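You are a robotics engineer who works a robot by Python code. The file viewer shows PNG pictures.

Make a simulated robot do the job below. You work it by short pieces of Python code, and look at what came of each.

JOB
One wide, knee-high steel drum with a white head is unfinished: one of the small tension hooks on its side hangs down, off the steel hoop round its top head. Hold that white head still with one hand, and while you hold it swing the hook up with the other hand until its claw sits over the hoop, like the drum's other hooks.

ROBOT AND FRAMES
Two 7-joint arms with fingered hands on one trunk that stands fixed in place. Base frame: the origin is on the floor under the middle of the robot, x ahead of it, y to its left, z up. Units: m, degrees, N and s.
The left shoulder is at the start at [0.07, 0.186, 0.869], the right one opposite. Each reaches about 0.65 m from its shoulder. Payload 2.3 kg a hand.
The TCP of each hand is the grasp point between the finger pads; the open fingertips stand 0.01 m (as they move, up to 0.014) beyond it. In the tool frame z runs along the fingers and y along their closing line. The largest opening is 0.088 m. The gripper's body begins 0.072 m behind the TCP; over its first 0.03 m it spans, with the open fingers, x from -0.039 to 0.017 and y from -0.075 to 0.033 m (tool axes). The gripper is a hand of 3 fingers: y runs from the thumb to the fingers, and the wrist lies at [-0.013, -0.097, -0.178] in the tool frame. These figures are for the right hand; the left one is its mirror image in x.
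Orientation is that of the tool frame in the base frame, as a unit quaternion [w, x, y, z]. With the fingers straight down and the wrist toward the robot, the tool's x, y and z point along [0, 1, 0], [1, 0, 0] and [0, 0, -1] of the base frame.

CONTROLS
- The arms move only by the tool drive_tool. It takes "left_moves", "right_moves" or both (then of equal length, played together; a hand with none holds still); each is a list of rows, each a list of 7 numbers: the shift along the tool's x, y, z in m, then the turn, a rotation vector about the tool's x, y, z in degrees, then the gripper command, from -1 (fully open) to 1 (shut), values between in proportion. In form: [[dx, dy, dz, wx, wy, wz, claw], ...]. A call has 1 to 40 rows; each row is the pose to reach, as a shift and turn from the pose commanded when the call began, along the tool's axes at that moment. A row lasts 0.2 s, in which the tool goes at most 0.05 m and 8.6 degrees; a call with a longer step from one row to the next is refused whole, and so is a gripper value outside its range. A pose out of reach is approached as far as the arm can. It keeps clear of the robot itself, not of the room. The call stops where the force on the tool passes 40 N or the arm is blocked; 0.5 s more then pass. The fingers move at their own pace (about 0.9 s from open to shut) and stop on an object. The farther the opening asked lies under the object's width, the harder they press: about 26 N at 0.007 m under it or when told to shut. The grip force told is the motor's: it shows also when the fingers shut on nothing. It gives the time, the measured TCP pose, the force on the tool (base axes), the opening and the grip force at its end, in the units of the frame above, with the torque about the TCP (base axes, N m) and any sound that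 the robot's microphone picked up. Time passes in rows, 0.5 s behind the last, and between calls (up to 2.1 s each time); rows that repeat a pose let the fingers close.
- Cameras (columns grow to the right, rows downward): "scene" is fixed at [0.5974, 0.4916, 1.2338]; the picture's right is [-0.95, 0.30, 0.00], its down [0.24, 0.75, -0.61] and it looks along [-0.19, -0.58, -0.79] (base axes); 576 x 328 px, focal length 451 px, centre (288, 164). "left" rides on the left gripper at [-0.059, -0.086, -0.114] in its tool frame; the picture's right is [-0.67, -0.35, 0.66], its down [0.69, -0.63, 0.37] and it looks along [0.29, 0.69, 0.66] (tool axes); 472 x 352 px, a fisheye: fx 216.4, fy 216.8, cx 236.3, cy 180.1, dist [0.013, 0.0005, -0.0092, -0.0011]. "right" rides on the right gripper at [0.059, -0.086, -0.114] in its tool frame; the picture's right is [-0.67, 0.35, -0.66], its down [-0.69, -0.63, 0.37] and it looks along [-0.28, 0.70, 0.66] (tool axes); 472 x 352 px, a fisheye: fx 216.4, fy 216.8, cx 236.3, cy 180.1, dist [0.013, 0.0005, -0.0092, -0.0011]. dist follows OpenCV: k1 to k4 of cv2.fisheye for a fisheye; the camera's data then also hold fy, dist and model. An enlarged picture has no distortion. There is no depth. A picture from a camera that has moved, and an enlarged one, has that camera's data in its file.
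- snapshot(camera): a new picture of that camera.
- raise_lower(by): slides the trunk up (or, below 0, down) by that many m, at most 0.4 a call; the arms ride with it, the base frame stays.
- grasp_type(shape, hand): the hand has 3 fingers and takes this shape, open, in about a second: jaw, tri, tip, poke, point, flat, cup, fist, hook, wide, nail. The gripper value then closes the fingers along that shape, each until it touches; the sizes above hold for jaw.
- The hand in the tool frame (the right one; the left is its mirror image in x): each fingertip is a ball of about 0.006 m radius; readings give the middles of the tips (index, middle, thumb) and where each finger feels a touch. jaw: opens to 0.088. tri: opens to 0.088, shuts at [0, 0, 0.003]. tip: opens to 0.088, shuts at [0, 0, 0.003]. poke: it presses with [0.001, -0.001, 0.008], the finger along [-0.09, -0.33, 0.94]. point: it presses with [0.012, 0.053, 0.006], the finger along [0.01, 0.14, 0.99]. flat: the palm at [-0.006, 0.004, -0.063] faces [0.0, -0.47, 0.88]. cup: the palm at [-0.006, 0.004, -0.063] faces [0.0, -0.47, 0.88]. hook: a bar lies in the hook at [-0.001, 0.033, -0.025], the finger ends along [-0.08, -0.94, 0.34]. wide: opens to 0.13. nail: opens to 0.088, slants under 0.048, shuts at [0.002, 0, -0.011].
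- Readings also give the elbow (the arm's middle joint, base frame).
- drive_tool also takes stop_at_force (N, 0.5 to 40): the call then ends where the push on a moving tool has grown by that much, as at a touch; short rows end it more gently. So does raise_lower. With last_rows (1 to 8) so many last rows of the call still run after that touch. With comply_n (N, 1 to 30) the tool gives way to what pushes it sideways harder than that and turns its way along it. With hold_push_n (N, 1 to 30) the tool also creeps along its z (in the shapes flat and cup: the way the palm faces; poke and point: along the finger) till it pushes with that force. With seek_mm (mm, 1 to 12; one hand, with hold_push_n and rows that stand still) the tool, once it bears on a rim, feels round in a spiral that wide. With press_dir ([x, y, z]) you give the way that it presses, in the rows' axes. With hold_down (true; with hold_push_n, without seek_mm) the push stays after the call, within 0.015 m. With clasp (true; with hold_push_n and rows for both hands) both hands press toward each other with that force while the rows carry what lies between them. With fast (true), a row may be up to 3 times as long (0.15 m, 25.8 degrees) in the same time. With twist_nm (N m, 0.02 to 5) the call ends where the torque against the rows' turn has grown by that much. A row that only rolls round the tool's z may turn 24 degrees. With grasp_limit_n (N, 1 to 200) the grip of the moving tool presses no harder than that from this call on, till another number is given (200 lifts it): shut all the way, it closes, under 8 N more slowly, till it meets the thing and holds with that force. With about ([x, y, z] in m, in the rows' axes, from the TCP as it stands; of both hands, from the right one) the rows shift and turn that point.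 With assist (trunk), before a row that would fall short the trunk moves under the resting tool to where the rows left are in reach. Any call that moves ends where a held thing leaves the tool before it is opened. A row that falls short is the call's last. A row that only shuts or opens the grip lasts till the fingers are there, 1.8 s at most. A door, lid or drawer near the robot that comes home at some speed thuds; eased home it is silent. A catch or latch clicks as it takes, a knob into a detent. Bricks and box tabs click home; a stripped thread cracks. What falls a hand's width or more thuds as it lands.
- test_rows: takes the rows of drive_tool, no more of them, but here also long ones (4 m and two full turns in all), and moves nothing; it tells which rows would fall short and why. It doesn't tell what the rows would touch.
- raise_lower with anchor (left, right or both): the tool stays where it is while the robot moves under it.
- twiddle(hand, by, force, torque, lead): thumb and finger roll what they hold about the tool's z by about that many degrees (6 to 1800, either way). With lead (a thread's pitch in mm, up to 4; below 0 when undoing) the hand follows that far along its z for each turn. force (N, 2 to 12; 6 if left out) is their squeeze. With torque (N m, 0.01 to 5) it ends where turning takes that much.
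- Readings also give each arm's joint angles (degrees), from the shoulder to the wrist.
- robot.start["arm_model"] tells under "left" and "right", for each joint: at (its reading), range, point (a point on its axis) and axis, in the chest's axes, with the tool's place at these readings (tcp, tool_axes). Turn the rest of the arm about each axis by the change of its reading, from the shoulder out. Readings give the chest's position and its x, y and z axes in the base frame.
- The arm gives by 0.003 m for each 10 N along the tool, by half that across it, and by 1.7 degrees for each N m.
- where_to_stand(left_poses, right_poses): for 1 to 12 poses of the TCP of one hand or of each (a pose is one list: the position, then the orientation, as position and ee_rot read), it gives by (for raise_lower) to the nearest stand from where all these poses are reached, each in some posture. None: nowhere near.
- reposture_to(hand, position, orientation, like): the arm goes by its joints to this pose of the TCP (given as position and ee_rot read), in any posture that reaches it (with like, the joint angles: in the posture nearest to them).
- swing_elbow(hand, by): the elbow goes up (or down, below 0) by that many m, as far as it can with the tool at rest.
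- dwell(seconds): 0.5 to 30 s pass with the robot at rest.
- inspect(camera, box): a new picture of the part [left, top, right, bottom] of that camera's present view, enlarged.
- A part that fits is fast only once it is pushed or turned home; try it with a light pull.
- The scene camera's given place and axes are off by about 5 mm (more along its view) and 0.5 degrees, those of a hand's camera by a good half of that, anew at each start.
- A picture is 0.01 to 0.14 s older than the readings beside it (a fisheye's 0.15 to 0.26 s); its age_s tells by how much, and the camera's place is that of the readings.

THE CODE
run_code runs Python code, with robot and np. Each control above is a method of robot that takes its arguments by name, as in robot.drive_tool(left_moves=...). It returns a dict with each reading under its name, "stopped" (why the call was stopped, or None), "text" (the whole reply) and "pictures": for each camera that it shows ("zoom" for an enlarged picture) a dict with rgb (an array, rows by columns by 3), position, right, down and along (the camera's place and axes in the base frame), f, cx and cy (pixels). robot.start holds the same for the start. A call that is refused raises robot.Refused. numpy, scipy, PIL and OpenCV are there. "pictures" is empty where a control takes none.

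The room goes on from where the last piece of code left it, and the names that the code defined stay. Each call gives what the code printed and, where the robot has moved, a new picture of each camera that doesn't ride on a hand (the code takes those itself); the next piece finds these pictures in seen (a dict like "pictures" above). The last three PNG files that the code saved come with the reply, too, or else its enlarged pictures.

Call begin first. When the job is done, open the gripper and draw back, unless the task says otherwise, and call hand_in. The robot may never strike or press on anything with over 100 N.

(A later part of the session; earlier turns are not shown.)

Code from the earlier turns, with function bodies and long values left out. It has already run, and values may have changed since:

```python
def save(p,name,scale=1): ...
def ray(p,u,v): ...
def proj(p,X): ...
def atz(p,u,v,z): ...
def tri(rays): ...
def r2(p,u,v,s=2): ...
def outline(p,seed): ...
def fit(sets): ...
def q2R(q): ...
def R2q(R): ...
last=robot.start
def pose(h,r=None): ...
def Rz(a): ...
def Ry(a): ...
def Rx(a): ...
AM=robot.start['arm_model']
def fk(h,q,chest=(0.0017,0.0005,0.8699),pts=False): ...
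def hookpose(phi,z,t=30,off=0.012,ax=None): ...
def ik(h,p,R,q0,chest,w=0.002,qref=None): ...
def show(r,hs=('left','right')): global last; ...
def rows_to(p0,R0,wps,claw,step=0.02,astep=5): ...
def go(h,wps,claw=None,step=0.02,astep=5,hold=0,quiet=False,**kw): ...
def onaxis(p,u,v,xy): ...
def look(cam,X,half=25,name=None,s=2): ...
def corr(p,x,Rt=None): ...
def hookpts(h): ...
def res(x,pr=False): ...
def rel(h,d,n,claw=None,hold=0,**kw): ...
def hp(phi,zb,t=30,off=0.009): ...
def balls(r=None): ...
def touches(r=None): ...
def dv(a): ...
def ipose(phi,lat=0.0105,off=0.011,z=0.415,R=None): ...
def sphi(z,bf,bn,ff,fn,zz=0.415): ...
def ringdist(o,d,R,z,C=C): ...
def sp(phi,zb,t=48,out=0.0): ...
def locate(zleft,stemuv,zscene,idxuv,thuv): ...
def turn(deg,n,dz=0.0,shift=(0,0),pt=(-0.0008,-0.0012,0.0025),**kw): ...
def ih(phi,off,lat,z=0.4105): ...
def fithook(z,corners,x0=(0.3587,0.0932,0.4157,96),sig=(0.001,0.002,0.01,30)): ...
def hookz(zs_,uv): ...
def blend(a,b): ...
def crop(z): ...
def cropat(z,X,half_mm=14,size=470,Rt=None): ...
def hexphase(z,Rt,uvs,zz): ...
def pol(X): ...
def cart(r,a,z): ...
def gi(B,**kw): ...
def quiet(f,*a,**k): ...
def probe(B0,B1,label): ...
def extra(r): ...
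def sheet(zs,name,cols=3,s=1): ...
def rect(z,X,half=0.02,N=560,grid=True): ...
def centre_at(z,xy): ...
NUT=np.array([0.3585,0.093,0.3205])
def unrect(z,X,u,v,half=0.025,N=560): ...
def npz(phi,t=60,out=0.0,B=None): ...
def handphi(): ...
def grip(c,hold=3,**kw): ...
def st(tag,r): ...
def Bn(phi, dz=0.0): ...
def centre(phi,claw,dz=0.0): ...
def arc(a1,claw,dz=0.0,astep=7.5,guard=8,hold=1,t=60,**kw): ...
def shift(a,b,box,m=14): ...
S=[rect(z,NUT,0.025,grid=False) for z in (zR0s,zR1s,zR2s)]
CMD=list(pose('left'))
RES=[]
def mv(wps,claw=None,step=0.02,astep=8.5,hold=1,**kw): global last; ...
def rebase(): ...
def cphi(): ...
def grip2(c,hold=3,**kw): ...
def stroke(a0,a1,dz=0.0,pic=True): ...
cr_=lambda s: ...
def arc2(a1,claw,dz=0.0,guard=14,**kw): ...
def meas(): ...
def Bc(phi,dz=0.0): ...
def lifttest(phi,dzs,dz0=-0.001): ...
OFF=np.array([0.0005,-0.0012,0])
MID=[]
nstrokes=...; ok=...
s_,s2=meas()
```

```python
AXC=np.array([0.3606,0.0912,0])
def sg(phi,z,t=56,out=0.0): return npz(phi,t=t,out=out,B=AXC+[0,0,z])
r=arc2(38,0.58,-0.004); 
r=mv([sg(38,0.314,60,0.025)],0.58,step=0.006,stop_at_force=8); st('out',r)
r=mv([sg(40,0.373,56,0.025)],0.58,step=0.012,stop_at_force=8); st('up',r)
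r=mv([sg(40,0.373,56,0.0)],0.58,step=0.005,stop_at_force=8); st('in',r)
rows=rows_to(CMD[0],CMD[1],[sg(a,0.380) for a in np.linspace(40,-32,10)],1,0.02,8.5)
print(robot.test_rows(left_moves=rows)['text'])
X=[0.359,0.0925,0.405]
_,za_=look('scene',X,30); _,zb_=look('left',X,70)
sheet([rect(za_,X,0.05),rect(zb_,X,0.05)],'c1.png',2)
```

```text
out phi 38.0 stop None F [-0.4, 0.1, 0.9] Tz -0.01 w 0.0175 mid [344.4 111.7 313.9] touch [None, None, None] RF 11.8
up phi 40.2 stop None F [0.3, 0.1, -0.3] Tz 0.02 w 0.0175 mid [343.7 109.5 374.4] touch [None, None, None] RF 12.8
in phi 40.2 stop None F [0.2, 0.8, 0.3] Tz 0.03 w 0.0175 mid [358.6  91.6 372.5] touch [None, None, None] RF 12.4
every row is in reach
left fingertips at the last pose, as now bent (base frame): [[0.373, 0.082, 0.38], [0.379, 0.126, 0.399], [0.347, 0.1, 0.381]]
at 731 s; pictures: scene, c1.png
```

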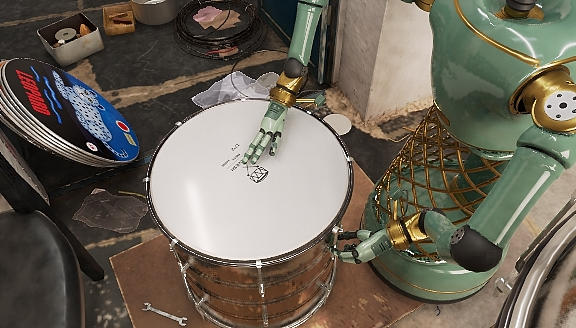

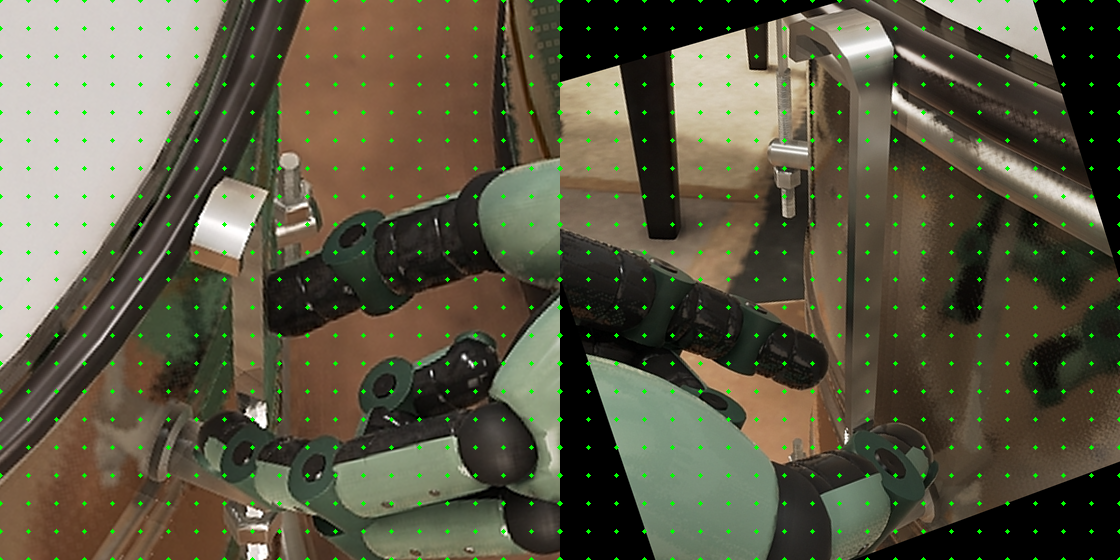

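```python
def rodup():
    _,zz=look('scene',NUT,18); s_=rect(zz,NUT,0.025,grid=False)
    a=shift(S[0],s_,(60,110,150,260),25); b=shift(S[0],s_,(200,70,245,120),55)
    return round((a[1]-b[1])/5.77,2),a[2],b[2]
CLAW=np.array([0.359,0.0925,0.443])
def pics(name='c1.png'):
    _,za_=look('scene',CLAW,20); _,zb_=look('left',CLAW,45); X=[0.359,0.0925,0.39]; _,zc_=look('scene',X,28)
    sheet([rect(za_,CLAW,0.028),rect(zb_,CLAW,0.028),rect(zc_,X,0.04)],name,3)
r=mv([sg(40,0.373,56,-0.0008)],0.58,step=0.005)
r=grip2(1,4,grasp_limit_n=12); st('close',r)
for z in (0.377,0.379,0.3802,0.3814):
    r=mv([sg(40,z,56,-0.0008)],1,step=0.001,hold=2); st(z,r); print(rodup())
    if r['left_force'][2]<-2: break
ZT=z
pics()
```

```text
close phi 40.2 stop None F [1.9, 1.8, -0.4] Tz 0.0 w 0.0 mid [361.2  90.6 374.3] touch [[362.3, 91.7, 374.1], None, [360.2, 90.0, 373.8]] RF 12.6
0.377 phi 40.2 stop None F [2.4, 1.7, 0.0] Tz 0.01 w 0.0 mid [361.1  90.1 377.8] touch [[362.5, 90.0, 378.2], None, [359.8, 90.0, 377.7]] RF 11.7
(-1.27, 0.98, 0.77)
0.379 phi 40.1 stop None F [0.0, 1.2, -2.7] Tz 0.02 w 0.0 mid [361.2  90.8 380. ] touch [[362.5, 90.7, 380.5], None, [360.0, 90.3, 380.1]] RF 12.6
(1.11, 0.98, 0.76)
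at 737 s; pictures: scene, c1.png
```

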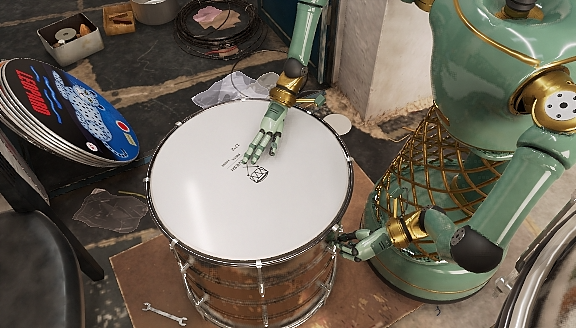

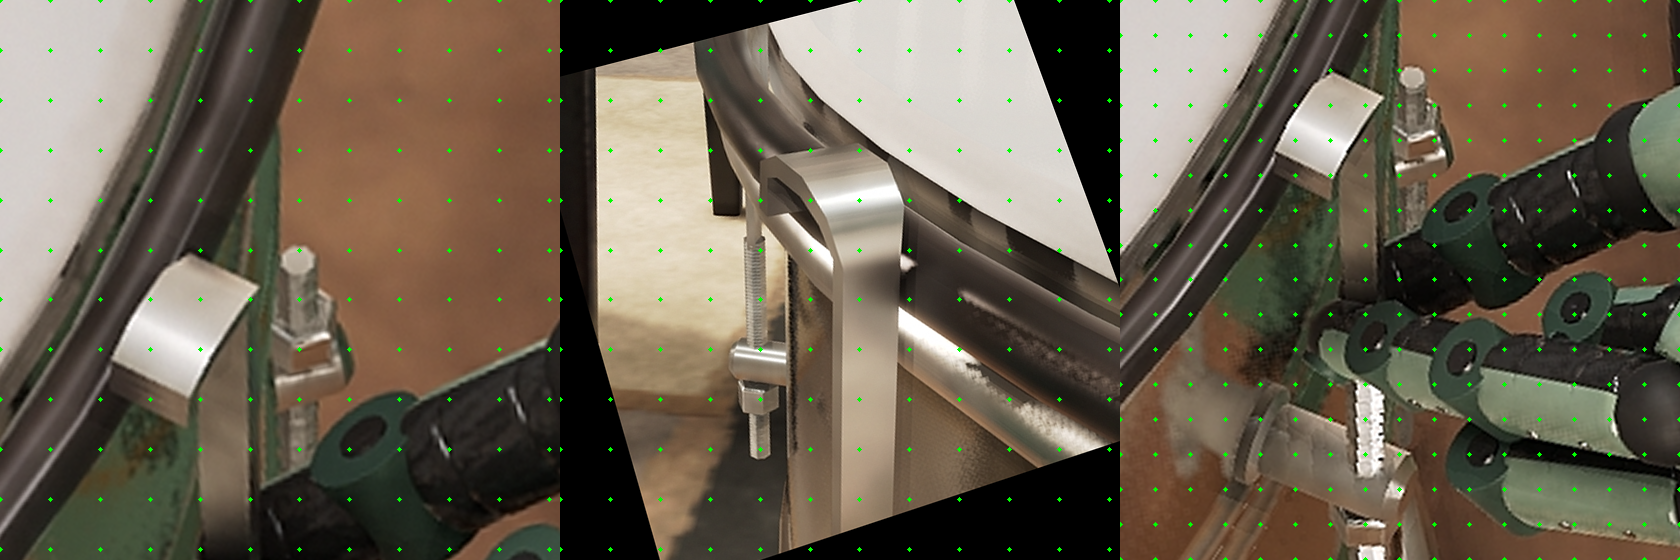

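```python
ZT=0.3793
r=mv([sg(a,ZT,56,-0.0008) for a in (35,30,25,20)],1,hold=2,stop_at_force=10); st('turn',r)
pics()
```

```text
turn phi 20.3 stop None F [2.8, 0.5, -2.9] Tz 0.03 w 0.0 mid [360.2  88.9 380.7] touch [[361.6, 88.5, 380.7], None, [358.7, 90.2, 381.6]] RF 12.3
at 739 s; pictures: scene, c1.png
```

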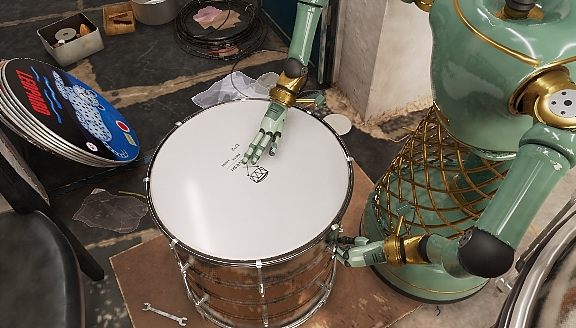

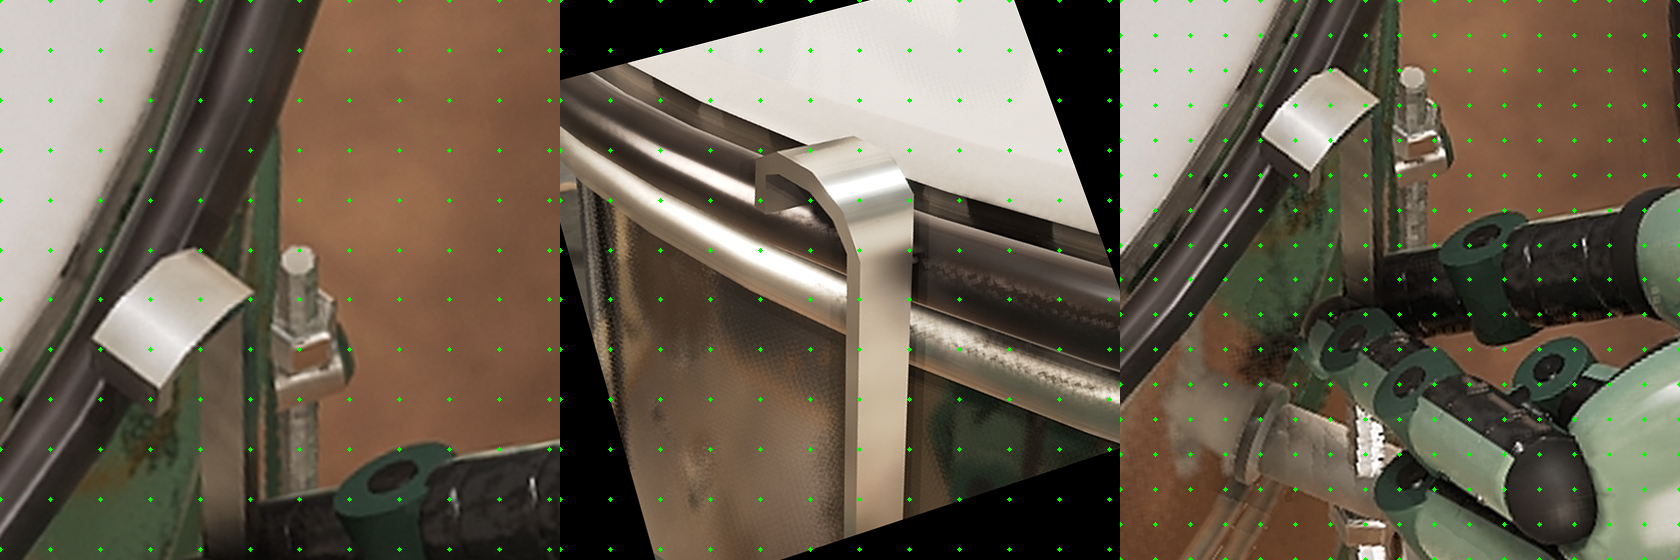

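```python
r=mv([sg(a,ZT,56,-0.0008) for a in (15,10,5)],1,hold=2,stop_at_force=10); st('turn',r)
pics()
```

```text
turn phi 5.1 stop None F [3.5, -0.7, -1.0] Tz 0.04 w 0.0 mid [361.   91.3 380.2] touch [[363.0, 90.8, 380.4], None, [359.3, 92.9, 380.6]] RF 11.5
at 740 s; pictures: scene, c1.png
```

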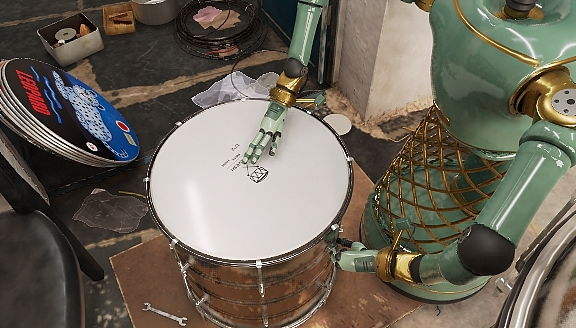

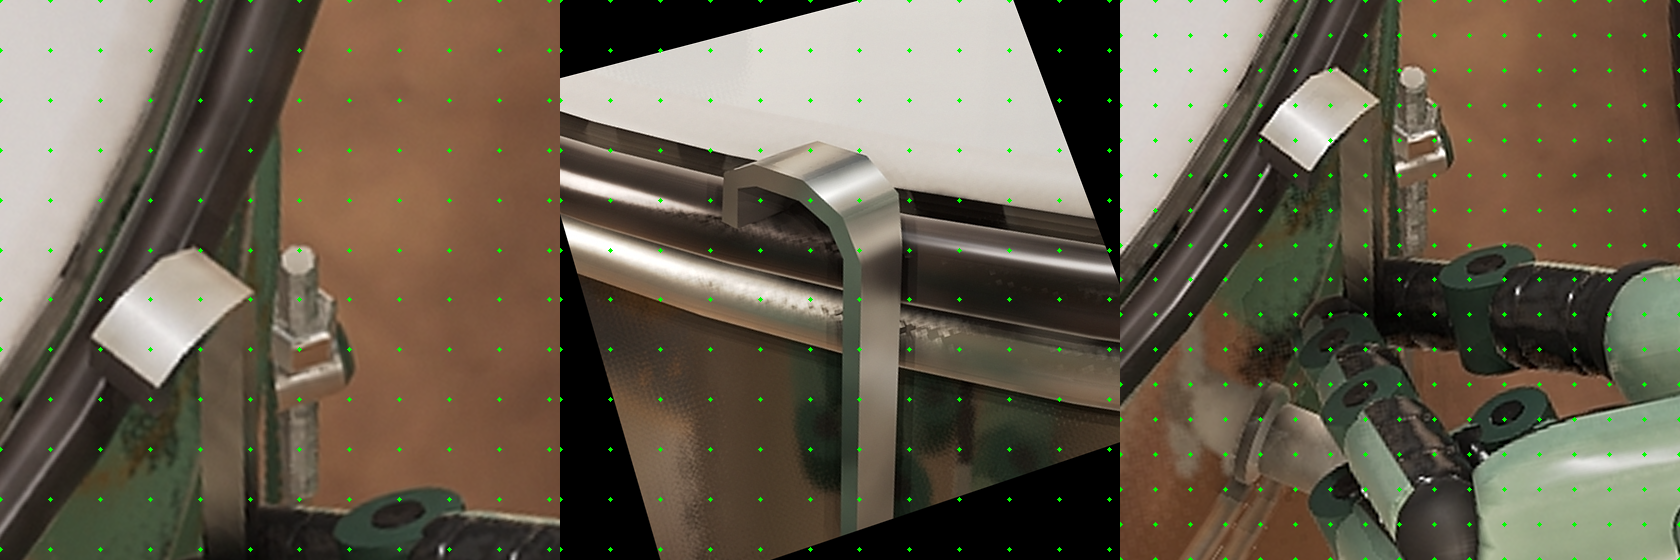

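```python
ZT=0.3805
r=mv([sg(5,ZT,56,-0.0008)],1,step=0.0006,hold=3,stop_at_force=10); st('up',r)
pics()
```

```text
up phi 5.2 stop None F [5.5, 1.3, -3.3] Tz 0.06 w 0.0 mid [360.5  90.  381.4] touch [[362.5, 88.8, 382.0], None, [359.0, 92.2, 381.4]] RF 12.8
at 742 s; pictures: scene, c1.png
```

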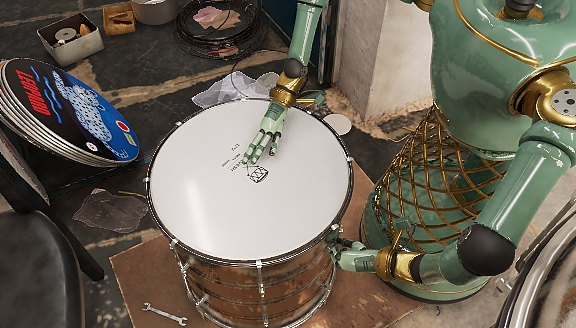

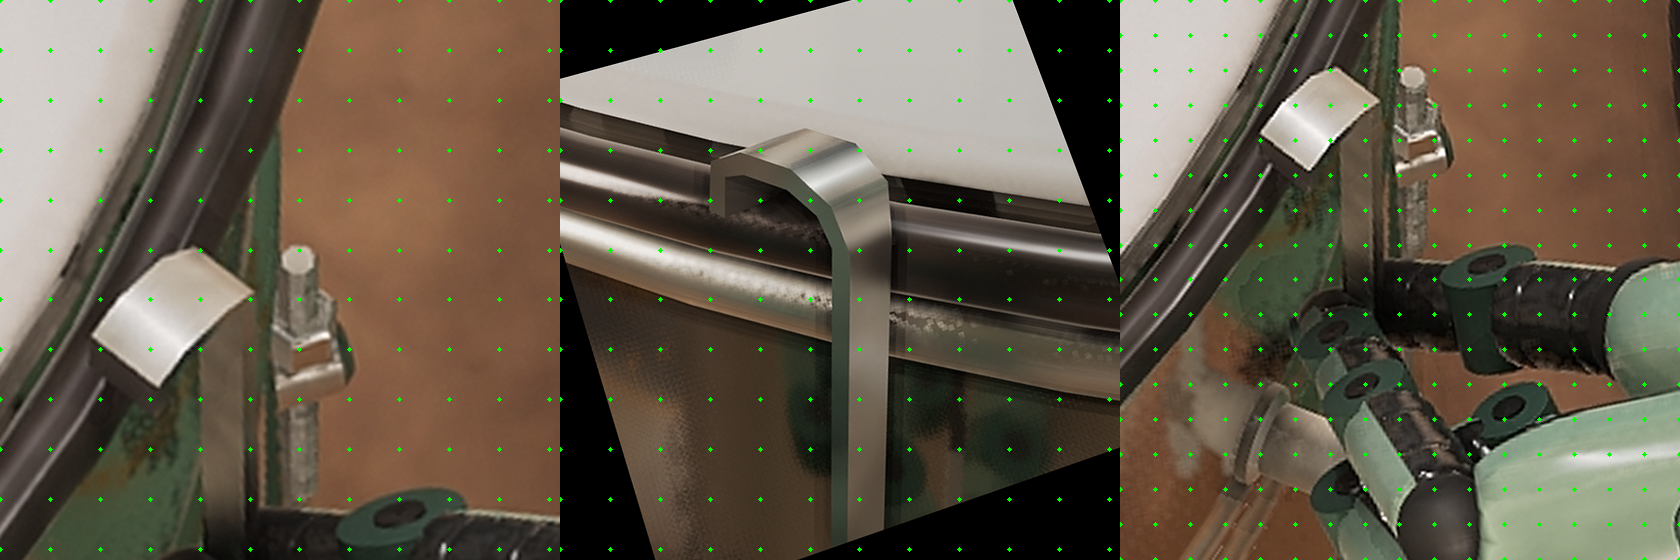

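```python
r=mv([sg(a,0.3795,56,-0.0008) for a in (12,19,26,33,40,46)],1,hold=1,stop_at_force=12); st('back',r)
r=mv([sg(46,0.3745,56,-0.0008)],1,step=0.001,hold=1,stop_at_force=8); st('down',r)
r=grip2(0.58); st('open',r)
pics('c2.png')
r=mv([sg(40,0.3745,56,0.025)],0.58,step=0.006,stop_at_force=8); st('out',r)
r=mv([sg(38,0.314,60,0.025)],0.58,step=0.012,stop_at_force=8); st('down',r)
r=mv([npz(38,B=Bc(38,-0.004))],0.58,step=0.005,stop_at_force=8); st('in',r)
_,za_=look('scene',NUT,18); _,zb_=look('left',NUT,35)
sheet([rect(za_,NUT,0.025),rect(zb_,NUT,0.025)],'c1.png',2)
print(np.round(np.mean(RES[-20:],0)[:3]*1000,1))
```

```text
back phi 45.9 stop None F [3.1, 2.2, -0.4] Tz -0.01 w 0.0 mid [360.5  88.7 380.6] touch [[362.1, 89.3, 382.1], None, [359.4, 88.8, 380.5]] RF 11.8
down phi 46.0 stop None F [1.3, 0.9, -0.1] Tz 0.0 w 0.0 mid [362.   90.6 375.3] touch [[362.9, 91.7, 376.5], None, [361.0, 90.5, 375.7]] RF 12.5
open phi 46.0 stop None F [0.0, -0.1, -0.1] Tz 0.01 w 0.0225 mid [361.1  92.1 375.2] touch [None, None, None] RF 11.5
out phi 40.4 stop None F [0.3, -0.1, -0.6] Tz 0.0 w 0.0224 mid [344.4 111.  375.4] touch [None, None, None] RF 11.5
down phi 38.1 stop None F [0.7, 0.5, 0.0] Tz -0.02 w 0.0224 mid [342.5 111.7 315.9] touch [None, None, None] RF 11.0
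in phi 38.1 stop None F [0.2, 0.3, 0.8] Tz -0.02 w 0.0224 mid [360.2  90.6 315.1] touch [None, None, None] RF 11.9
[-0.4  0.   1.4]
at 754 s; pictures: scene, c2.png, c1.png
```

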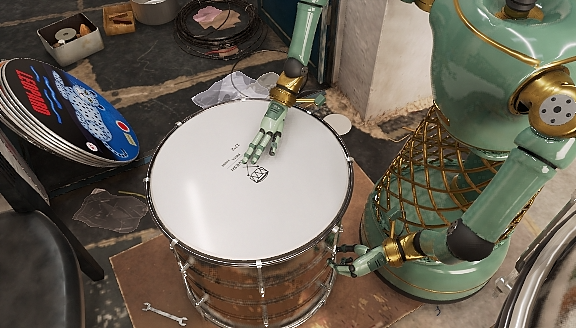

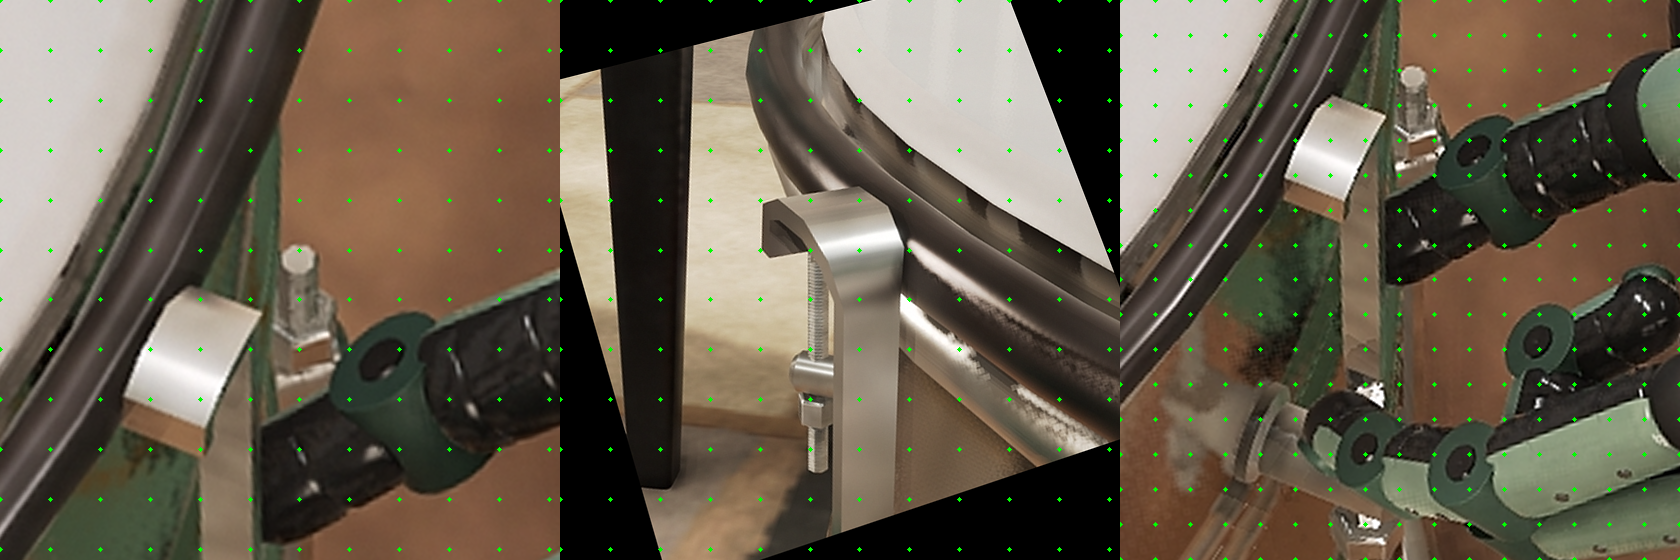

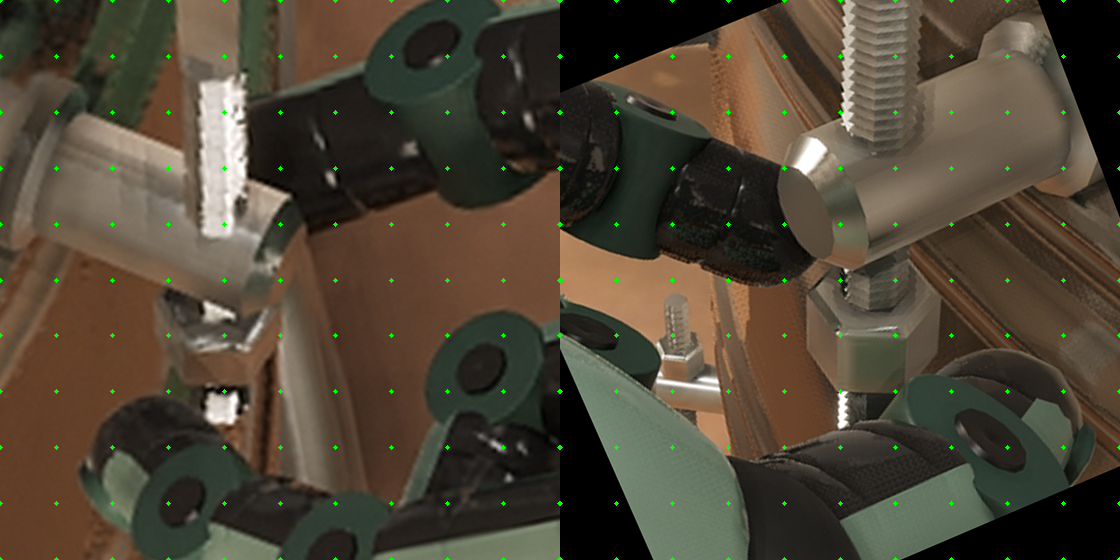

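```python
OFF=np.array([0.0008,-0.0012,0]); MID=[]
for k in range(8):
    ok=stroke(62,2,dz=-0.005-0.00015*k); nstrokes+=1
    if not ok: break
s_,s2=meas(); sheet(MID,'c2.png',4); sheet([s_,s2],'c3.png',2)
if ok: lifttest(2,(0.0055,0.0068,0.008,0.009),-0.006)
print(nstrokes)
```

```text
[('close', 10.3, [1.1, 2.8, 0.0], 0.03), ('t1', 9.8, [3.3, 0.1, 0.3], -0.01), ('t2', 10.4, [0.5, -2.8, -0.1], 0.02)] RF 11.5
[('close', 9.9, [1.4, -0.2, 0.2], -0.01), ('t1', 9.8, [0.7, -0.1, 0.6], -0.01), ('t2', 9.5, [0.1, -3.0, 0.9], -0.01)] RF 11.8
[('close', 10.2, [0.5, 0.9, -0.1], 0.02), ('t1', 9.0, [0.5, -2.0, -0.1], -0.02), ('t2', 9.5, [-1.6, -2.5, 1.1], 0.02)] RF 11.4
[('close', 8.9, [-1.5, -1.2, -0.1], 0.0), ('t1', 9.9, [-1.6, -1.7, 1.1], -0.02), ('t2', 9.2, [-2.6, -0.8, -0.3], -0.01)] RF 11.5
[('close', 9.5, [-0.1, -1.2, 0.1], -0.03), ('t1', 9.4, [-1.2, -0.9, 1.4], 0.03), ('t2', 10.1, [-2.1, -1.0, -0.1], 0.01)] RF 11.2
[('close', 9.1, [0.7, 2.0, -0.2], 0.02), ('t1', 11.1, [-0.1, -1.2, 0.2], -0.03), ('t2', 10.1, [-2.2, -1.9, 0.2], 0.0)] RF 12.0
[('close', 10.8, [0.8, 0.1, 0.2], 0.02), ('t1', 10.1, [3.2, 0.6, 0.5], -0.01), ('t2', 11.2, [0.7, 0.0, -0.6], 0.03)] RF 12.9
[('close', 10.2, [0.9, 1.2, 1.3], -0.03), ('t1', 9.8, [2.5, -0.1, 0.5], 0.0), ('t2', 9.9, [0.9, -0.6, 0.0], 0.01)] RF 11.3
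post (-5.6, -12.4, 0.99) rod up mm 0.07 0.95 nut down mm scene 4.45 0.58 left 6.06 0.7
close phi 2.3 stop None F [0.2, -0.9, 0.5] Tz 0.01 w 0.0059 mid [360.5  90.8 312.7] touch [[366.1, 91.0, 313.4], None, [356.3, 90.5, 312.4]] RF 11.6
0.0055 [1.8, 1.3, -5.4] rod up mm 6.88 0.94
open phi 2.2 stop None F [-0.8, 0.9, 0.7] Tz 0.01 w 0.0182 mid [360.3  89.7 311.5] touch [None, None, None] RF 13.3
36
at 832 s; pictures: scene, c2.png, c3.png, c1.png
```

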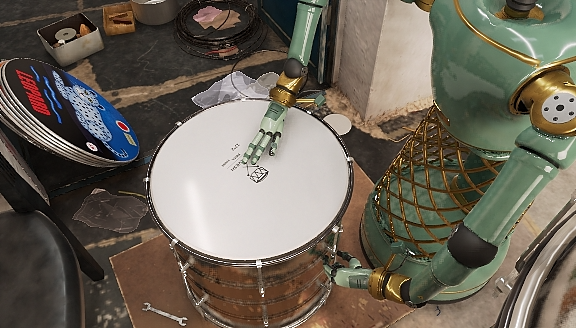

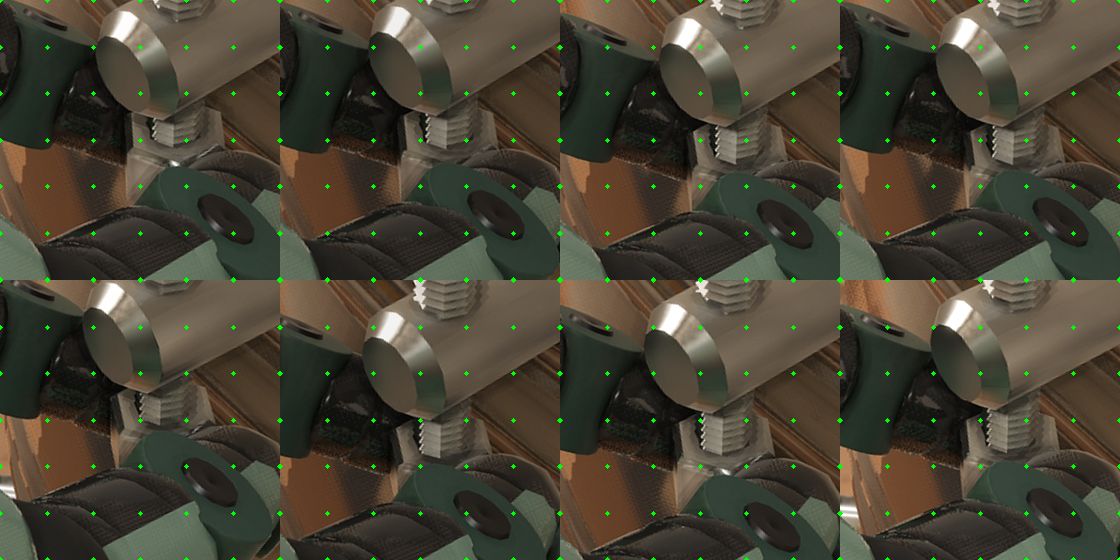

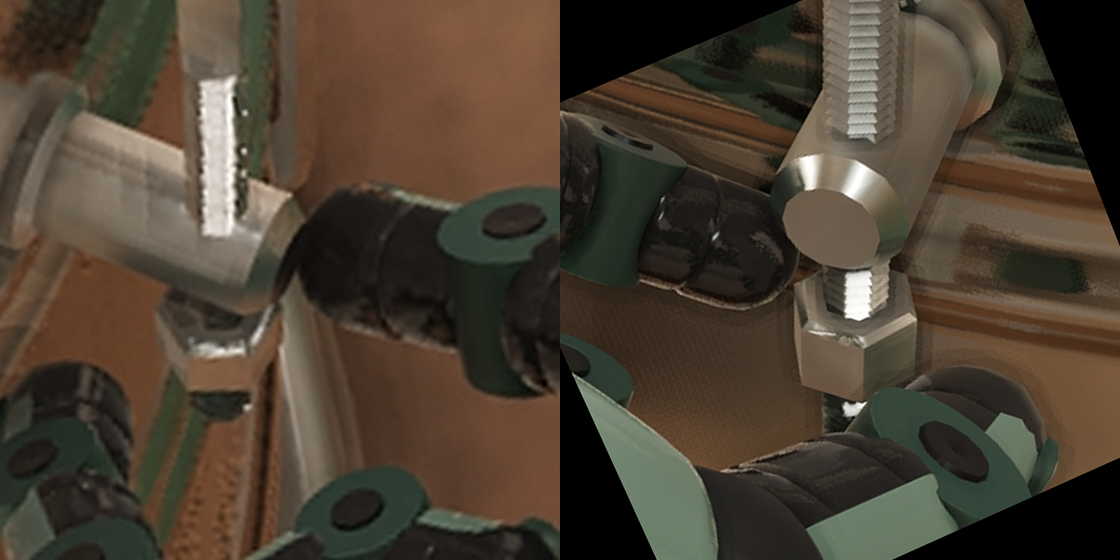

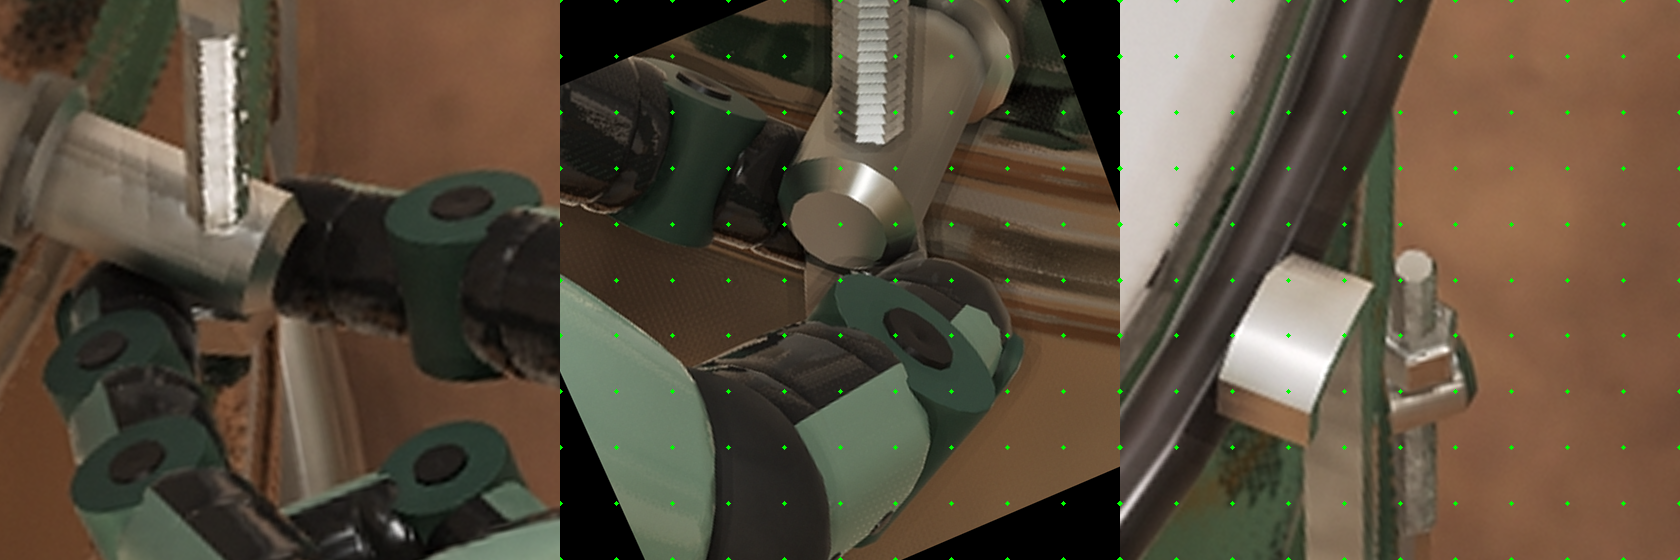

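```python
AXC=np.array([0.3612,0.0912,0])
r=arc2(38,0.58,-0.006)
r=mv([sg(38,0.312,60,0.025)],0.58,step=0.006,stop_at_force=8)
r=mv([sg(42,0.370,58,0.025)],0.58,step=0.012,stop_at_force=8)
r=mv([sg(42,0.370,58,-0.0008)],0.58,step=0.005,stop_at_force=8); st('in',r)
r=grip2(1,4,grasp_limit_n=12); st('close',r)
for z in (0.3755,0.377,0.378,0.379):
    r=mv([sg(42,z,58,-0.0008)],1,step=0.001,hold=2); st(z,r)
    if r['left_force'][2]<-2: break
ZT=z
r=mv([sg(a,ZT,58,-0.0008) for a in (37,32,27,22,17,12,7)],1,hold=2,stop_at_force=10); st('turn',r)
pics()
```

```text
in phi 42.0 stop None F [-0.5, -0.2, 0.0] Tz 0.01 w 0.0182 mid [360.5  90.5 371.1] touch [None, None, None] RF 11.3
close phi 42.1 stop None F [3.1, 0.1, 0.1] Tz -0.02 w 0.0 mid [360.   89.4 371.4] touch [[361.0, 90.5, 371.3], None, [359.2, 89.0, 370.8]] RF 12.8
0.3755 phi 42.1 stop None F [0.1, -0.3, -0.7] Tz 0.0 w 0.0 mid [361.8  88.4 378.3] touch [[363.7, 88.7, 378.1], None, [361.9, 87.8, 378.2]] RF 12.8
0.377 phi 42.2 stop None F [0.1, -0.9, -2.9] Tz -0.01 w 0.0 mid [361.3  89.9 378.5] touch [[362.6, 90.4, 379.0], None, [361.5, 89.8, 378.1]] RF 11.9
turn phi 7.2 stop None F [0.0, -1.1, -2.3] Tz -0.01 w 0.0 mid [359.7  88.3 379. ] touch [[361.3, 88.6, 378.7], None, [358.9, 88.7, 377.7]] RF 11.5
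at 849 s; pictures: scene, c1.png
```

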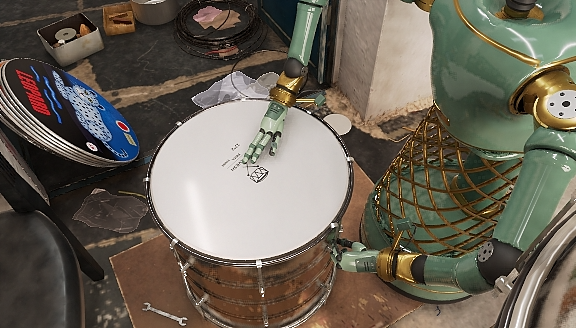

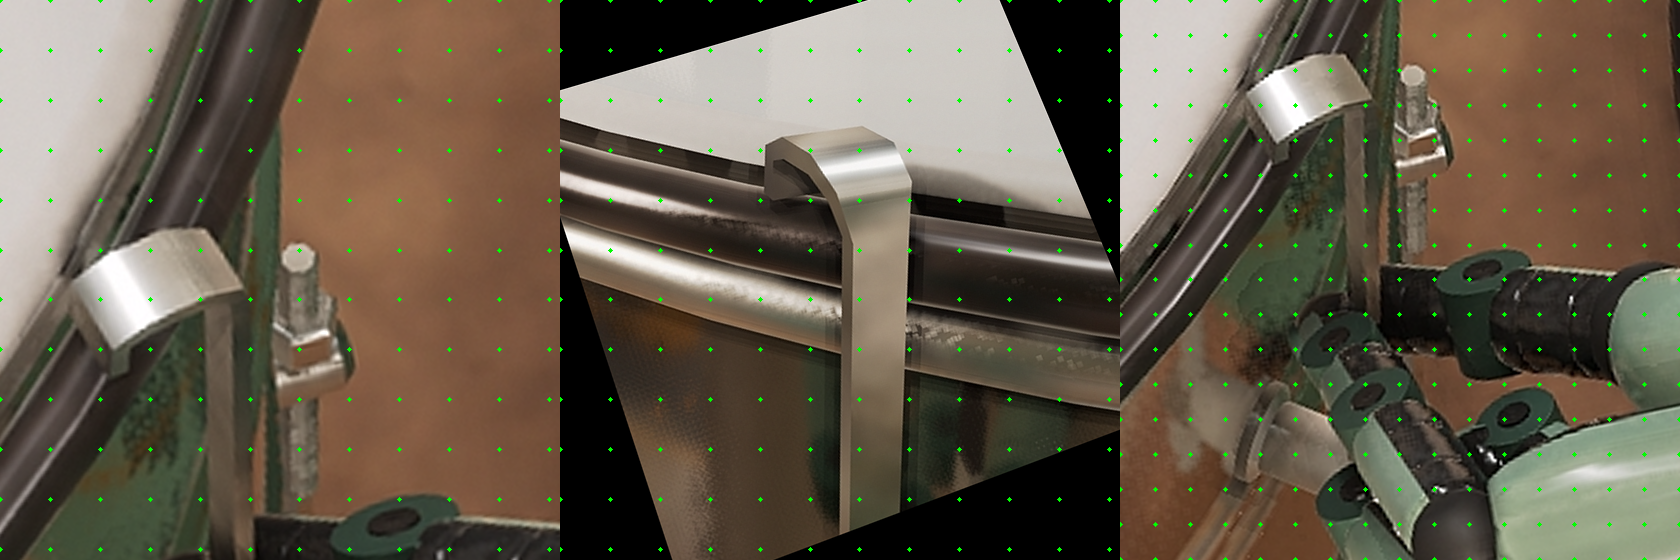

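```python
print(last['left_elbow'],last['left_joint angles'],last['chest position'])
z=robot.inspect(camera='scene',box=[400,170,576,328])['pictures']['zoom']; save(z,'c2.png',2)
print(AM['left']['range'])
```

```text
[0.2238, 0.3219, 0.6529] [61.3, 41.1, 41.8, 89.0, -74.1, 46.7, 41.2] [0.0012, 0.0014, 0.7557]
[[-66.0, 170.0], [-23.0, 147.0], [-147.0, 147.0], [2.0, 144.0], [-164.0, 164.0], [-115.0, 115.0], [-172.0, 172.0]]
at 849 s; pictures: c2.png
```

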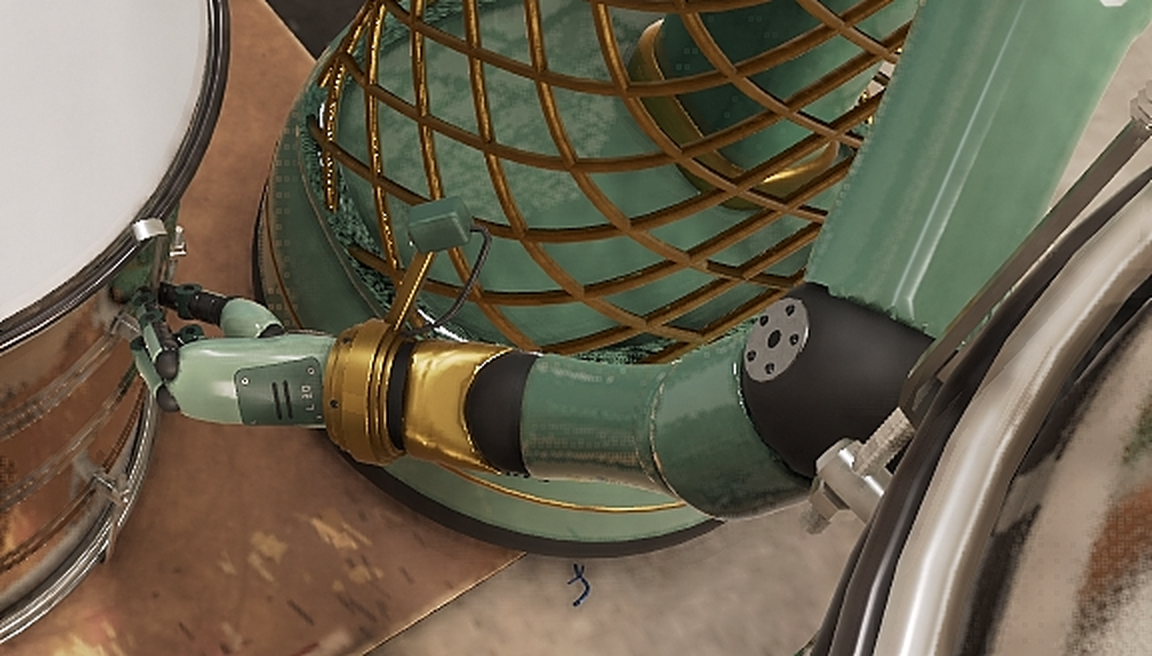

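```python
r=robot.swing_elbow(hand='left',by=-0.025); show(r,('left',)); extra(r)
for tgt_ in ((2,-3,-8),(-12,-16,-20)):
    if last['left_elbow'][1]>0.335: break
    r=mv([sg(a,ZT,58,-0.0008) for a in tgt_],1,hold=2,stop_at_force=8); st('turn',r); print(r['left_elbow'],r['left_joint angles'])
    if r['stopped']: break
pics()
```

```text
t 849.9 stopped None
left p [0.3606, 0.0916, 0.3796] q [0.365, 0.578, 0.656, -0.32] F [-0.7, 0.0, -1.9] T [-0.01, -0.02, 0.02] w 0.0 g 12.2 elb [0.1786, 0.347, 0.6273] j [ 43.  50.  72.  89. -86.  30.  37.]
left_touch [[-0.001, 0.0006, 0.0032], None, [-0.0003, -0.0022, 0.0033]]
right_touch [[0.0094, 0.0793, -0.0164], [-0.0091, 0.0882, -0.0135], None]
at 850 s; pictures: scene, c1.png
```

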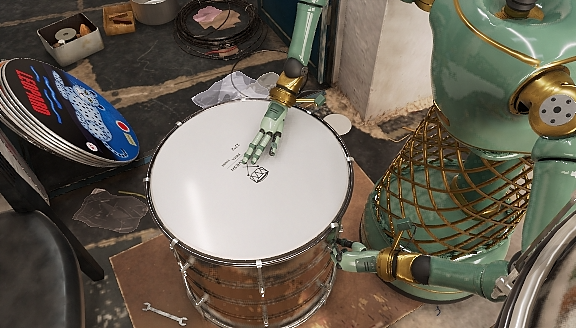

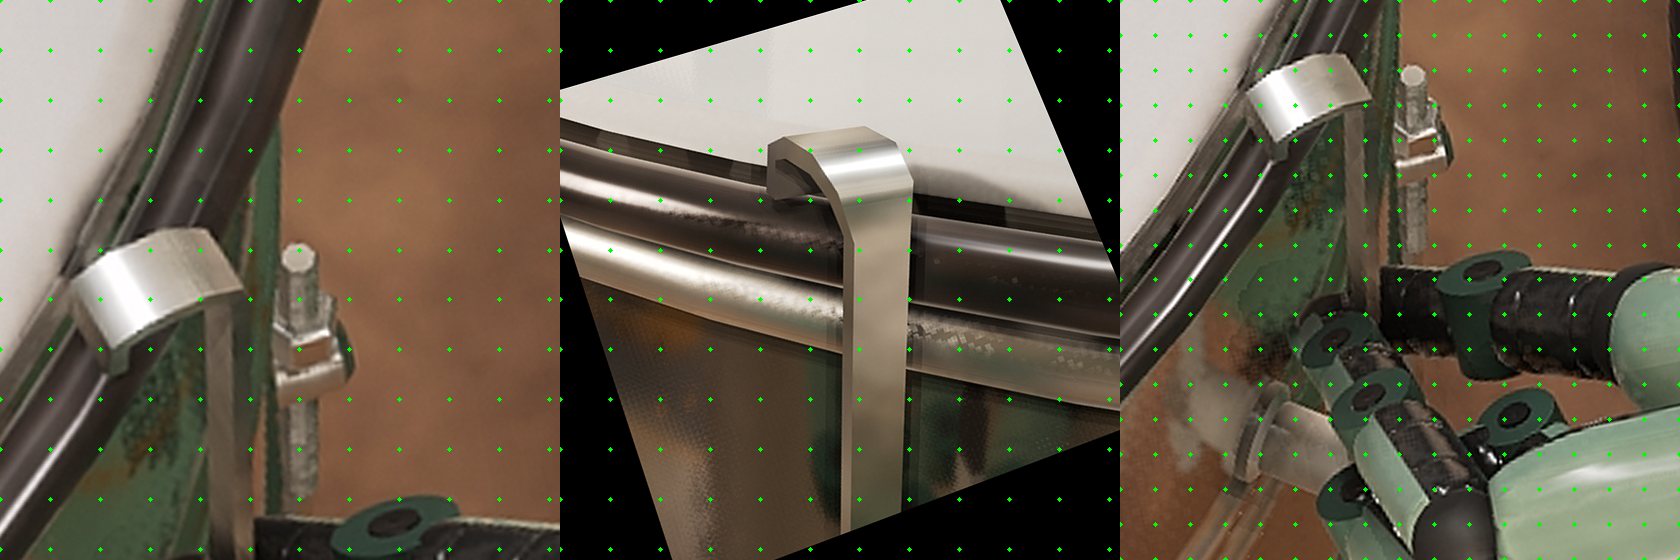

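```python
r=robot.swing_elbow(hand='left',by=0.04); show(r,('left',)); extra(r)
```

```text
t 851.5 stopped None
left p [0.3606, 0.0917, 0.3797] q [0.366, 0.578, 0.656, -0.32] F [0.0, 0.3, -1.5] T [0.04, -0.02, -0.02] w 0.0 g 12.0 elb [0.2513, 0.2952, 0.665] j [ 70.  30.  23.  89. -65.  60.  47.]
left_touch [[-0.0008, 0.0001, 0.0033], None, [-0.0006, -0.0025, 0.0024]]
right_touch [[0.0091, 0.0796, -0.0162], [-0.0089, 0.0883, -0.0142], None]
at 851 s; pictures: scene
```

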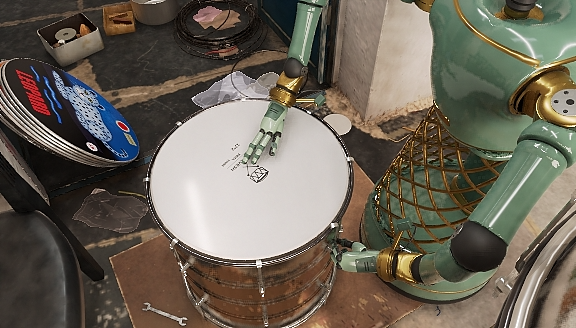

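```python
r=robot.swing_elbow(hand='left',by=0.006); print(r['left_elbow']); last=r
for tgt_ in ((2,-3,-8),(-12,-16,-20)):
    if last['left_elbow'][1]>0.325: break
    r=mv([sg(a,ZT,58,-0.0008) for a in tgt_],1,hold=2,stop_at_force=8); st('turn',r); print(r['left_elbow'],r['left_joint angles'])
    if r['stopped']: break
pics()
```

```text
[0.2585, 0.2859, 0.667]
turn phi -7.9 stop None F [2.7, -0.5, -1.1] Tz 0.01 w 0.0 mid [359.8  89.4 379. ] touch [[361.9, 89.0, 380.4], None, [360.5, 90.3, 379.4]] RF 12.4
[0.2653, 0.2746, 0.6708] [73.1, 24.4, 13.6, 77.2, -81.4, 59.0, 65.5]
turn phi -19.7 stop None F [2.4, -2.1, -2.2] Tz -0.01 w 0.0 mid [360.7  89.  379.1] touch [[362.4, 88.4, 380.8], None, [359.8, 90.7, 380.9]] RF 11.2
[0.2696, 0.2594, 0.6653] [72.1, 19.6, 8.3, 64.2, -93.8, 63.0, 79.4]
at 855 s; pictures: scene, c1.png
```

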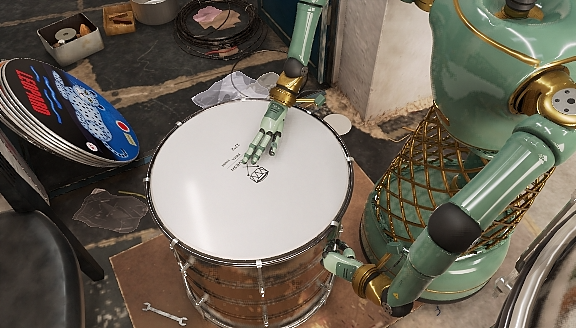

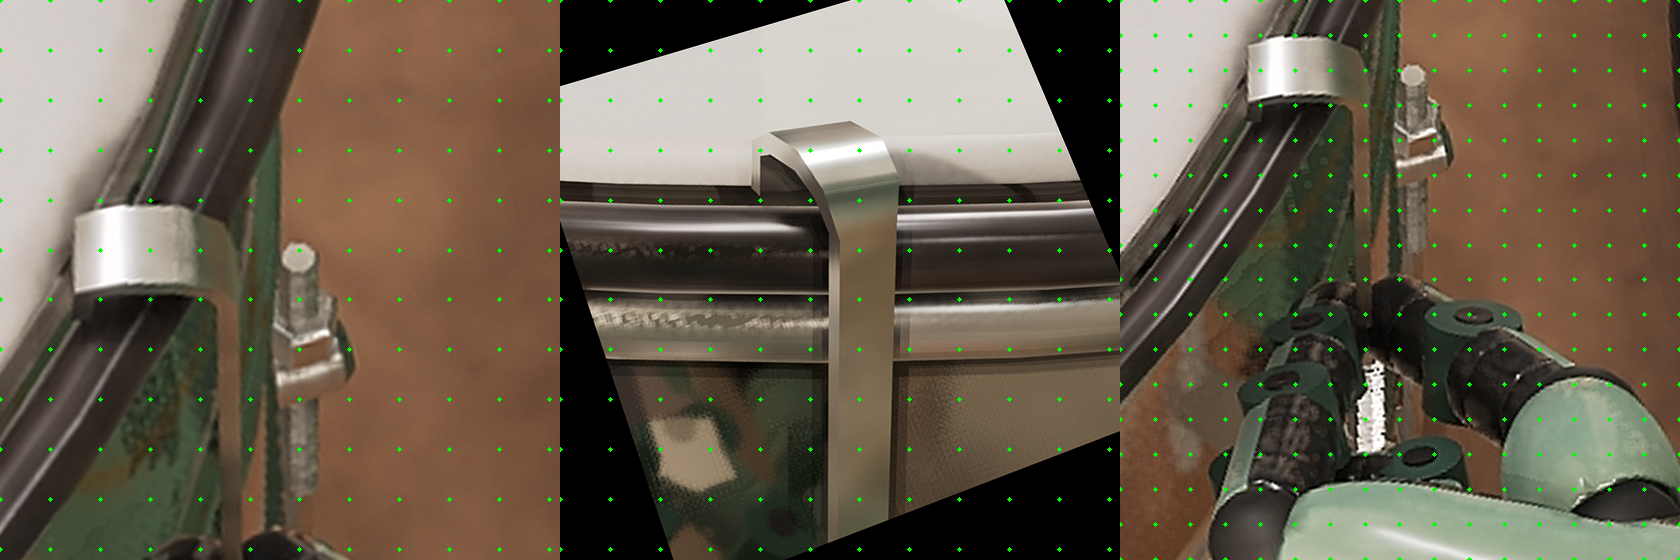

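```python
for a in (-24,-28,-32):
    r=mv([sg(a,ZT,58,-0.0008)],1,astep=2,hold=1,stop_at_force=5); st('turn',r); print(r['left_elbow'],r['left_joint angles'])
    if r['stopped'] or np.linalg.norm(r['left_force'])>6: break
pics()
```

```text
turn phi -23.9 stop None F [2.1, -0.5, -2.7] Tz 0.03 w 0.0 mid [360.8  89.1 379.2] touch [[361.7, 88.4, 379.9], None, [360.6, 89.6, 380.9]] RF 11.4
[0.2697, 0.2534, 0.6624] [71.1, 17.8, 6.5, 58.9, -97.3, 65.3, 83.9]
turn phi -28.1 stop None F [3.4, 0.9, -0.4] Tz 0.01 w 0.0 mid [360.2  89.4 379.3] touch [[361.5, 88.7, 380.3], None, [359.3, 89.9, 380.0]] RF 11.9
[0.2654, 0.2468, 0.656] [69.3, 16.0, 4.8, 52.3, -100.6, 68.1, 88.5]
turn phi -31.9 stop None F [3.6, 0.4, -0.7] Tz 0.01 w 0.0 mid [360.   89.4 379.3] touch [[360.9, 88.4, 380.5], None, [359.7, 89.3, 379.8]] RF 11.8
[0.264, 0.2434, 0.6494] [66.9, 14.4, 3.2, 44.8, -103.4, 71.2, 93.3]
at 858 s; pictures: scene, c1.png
```

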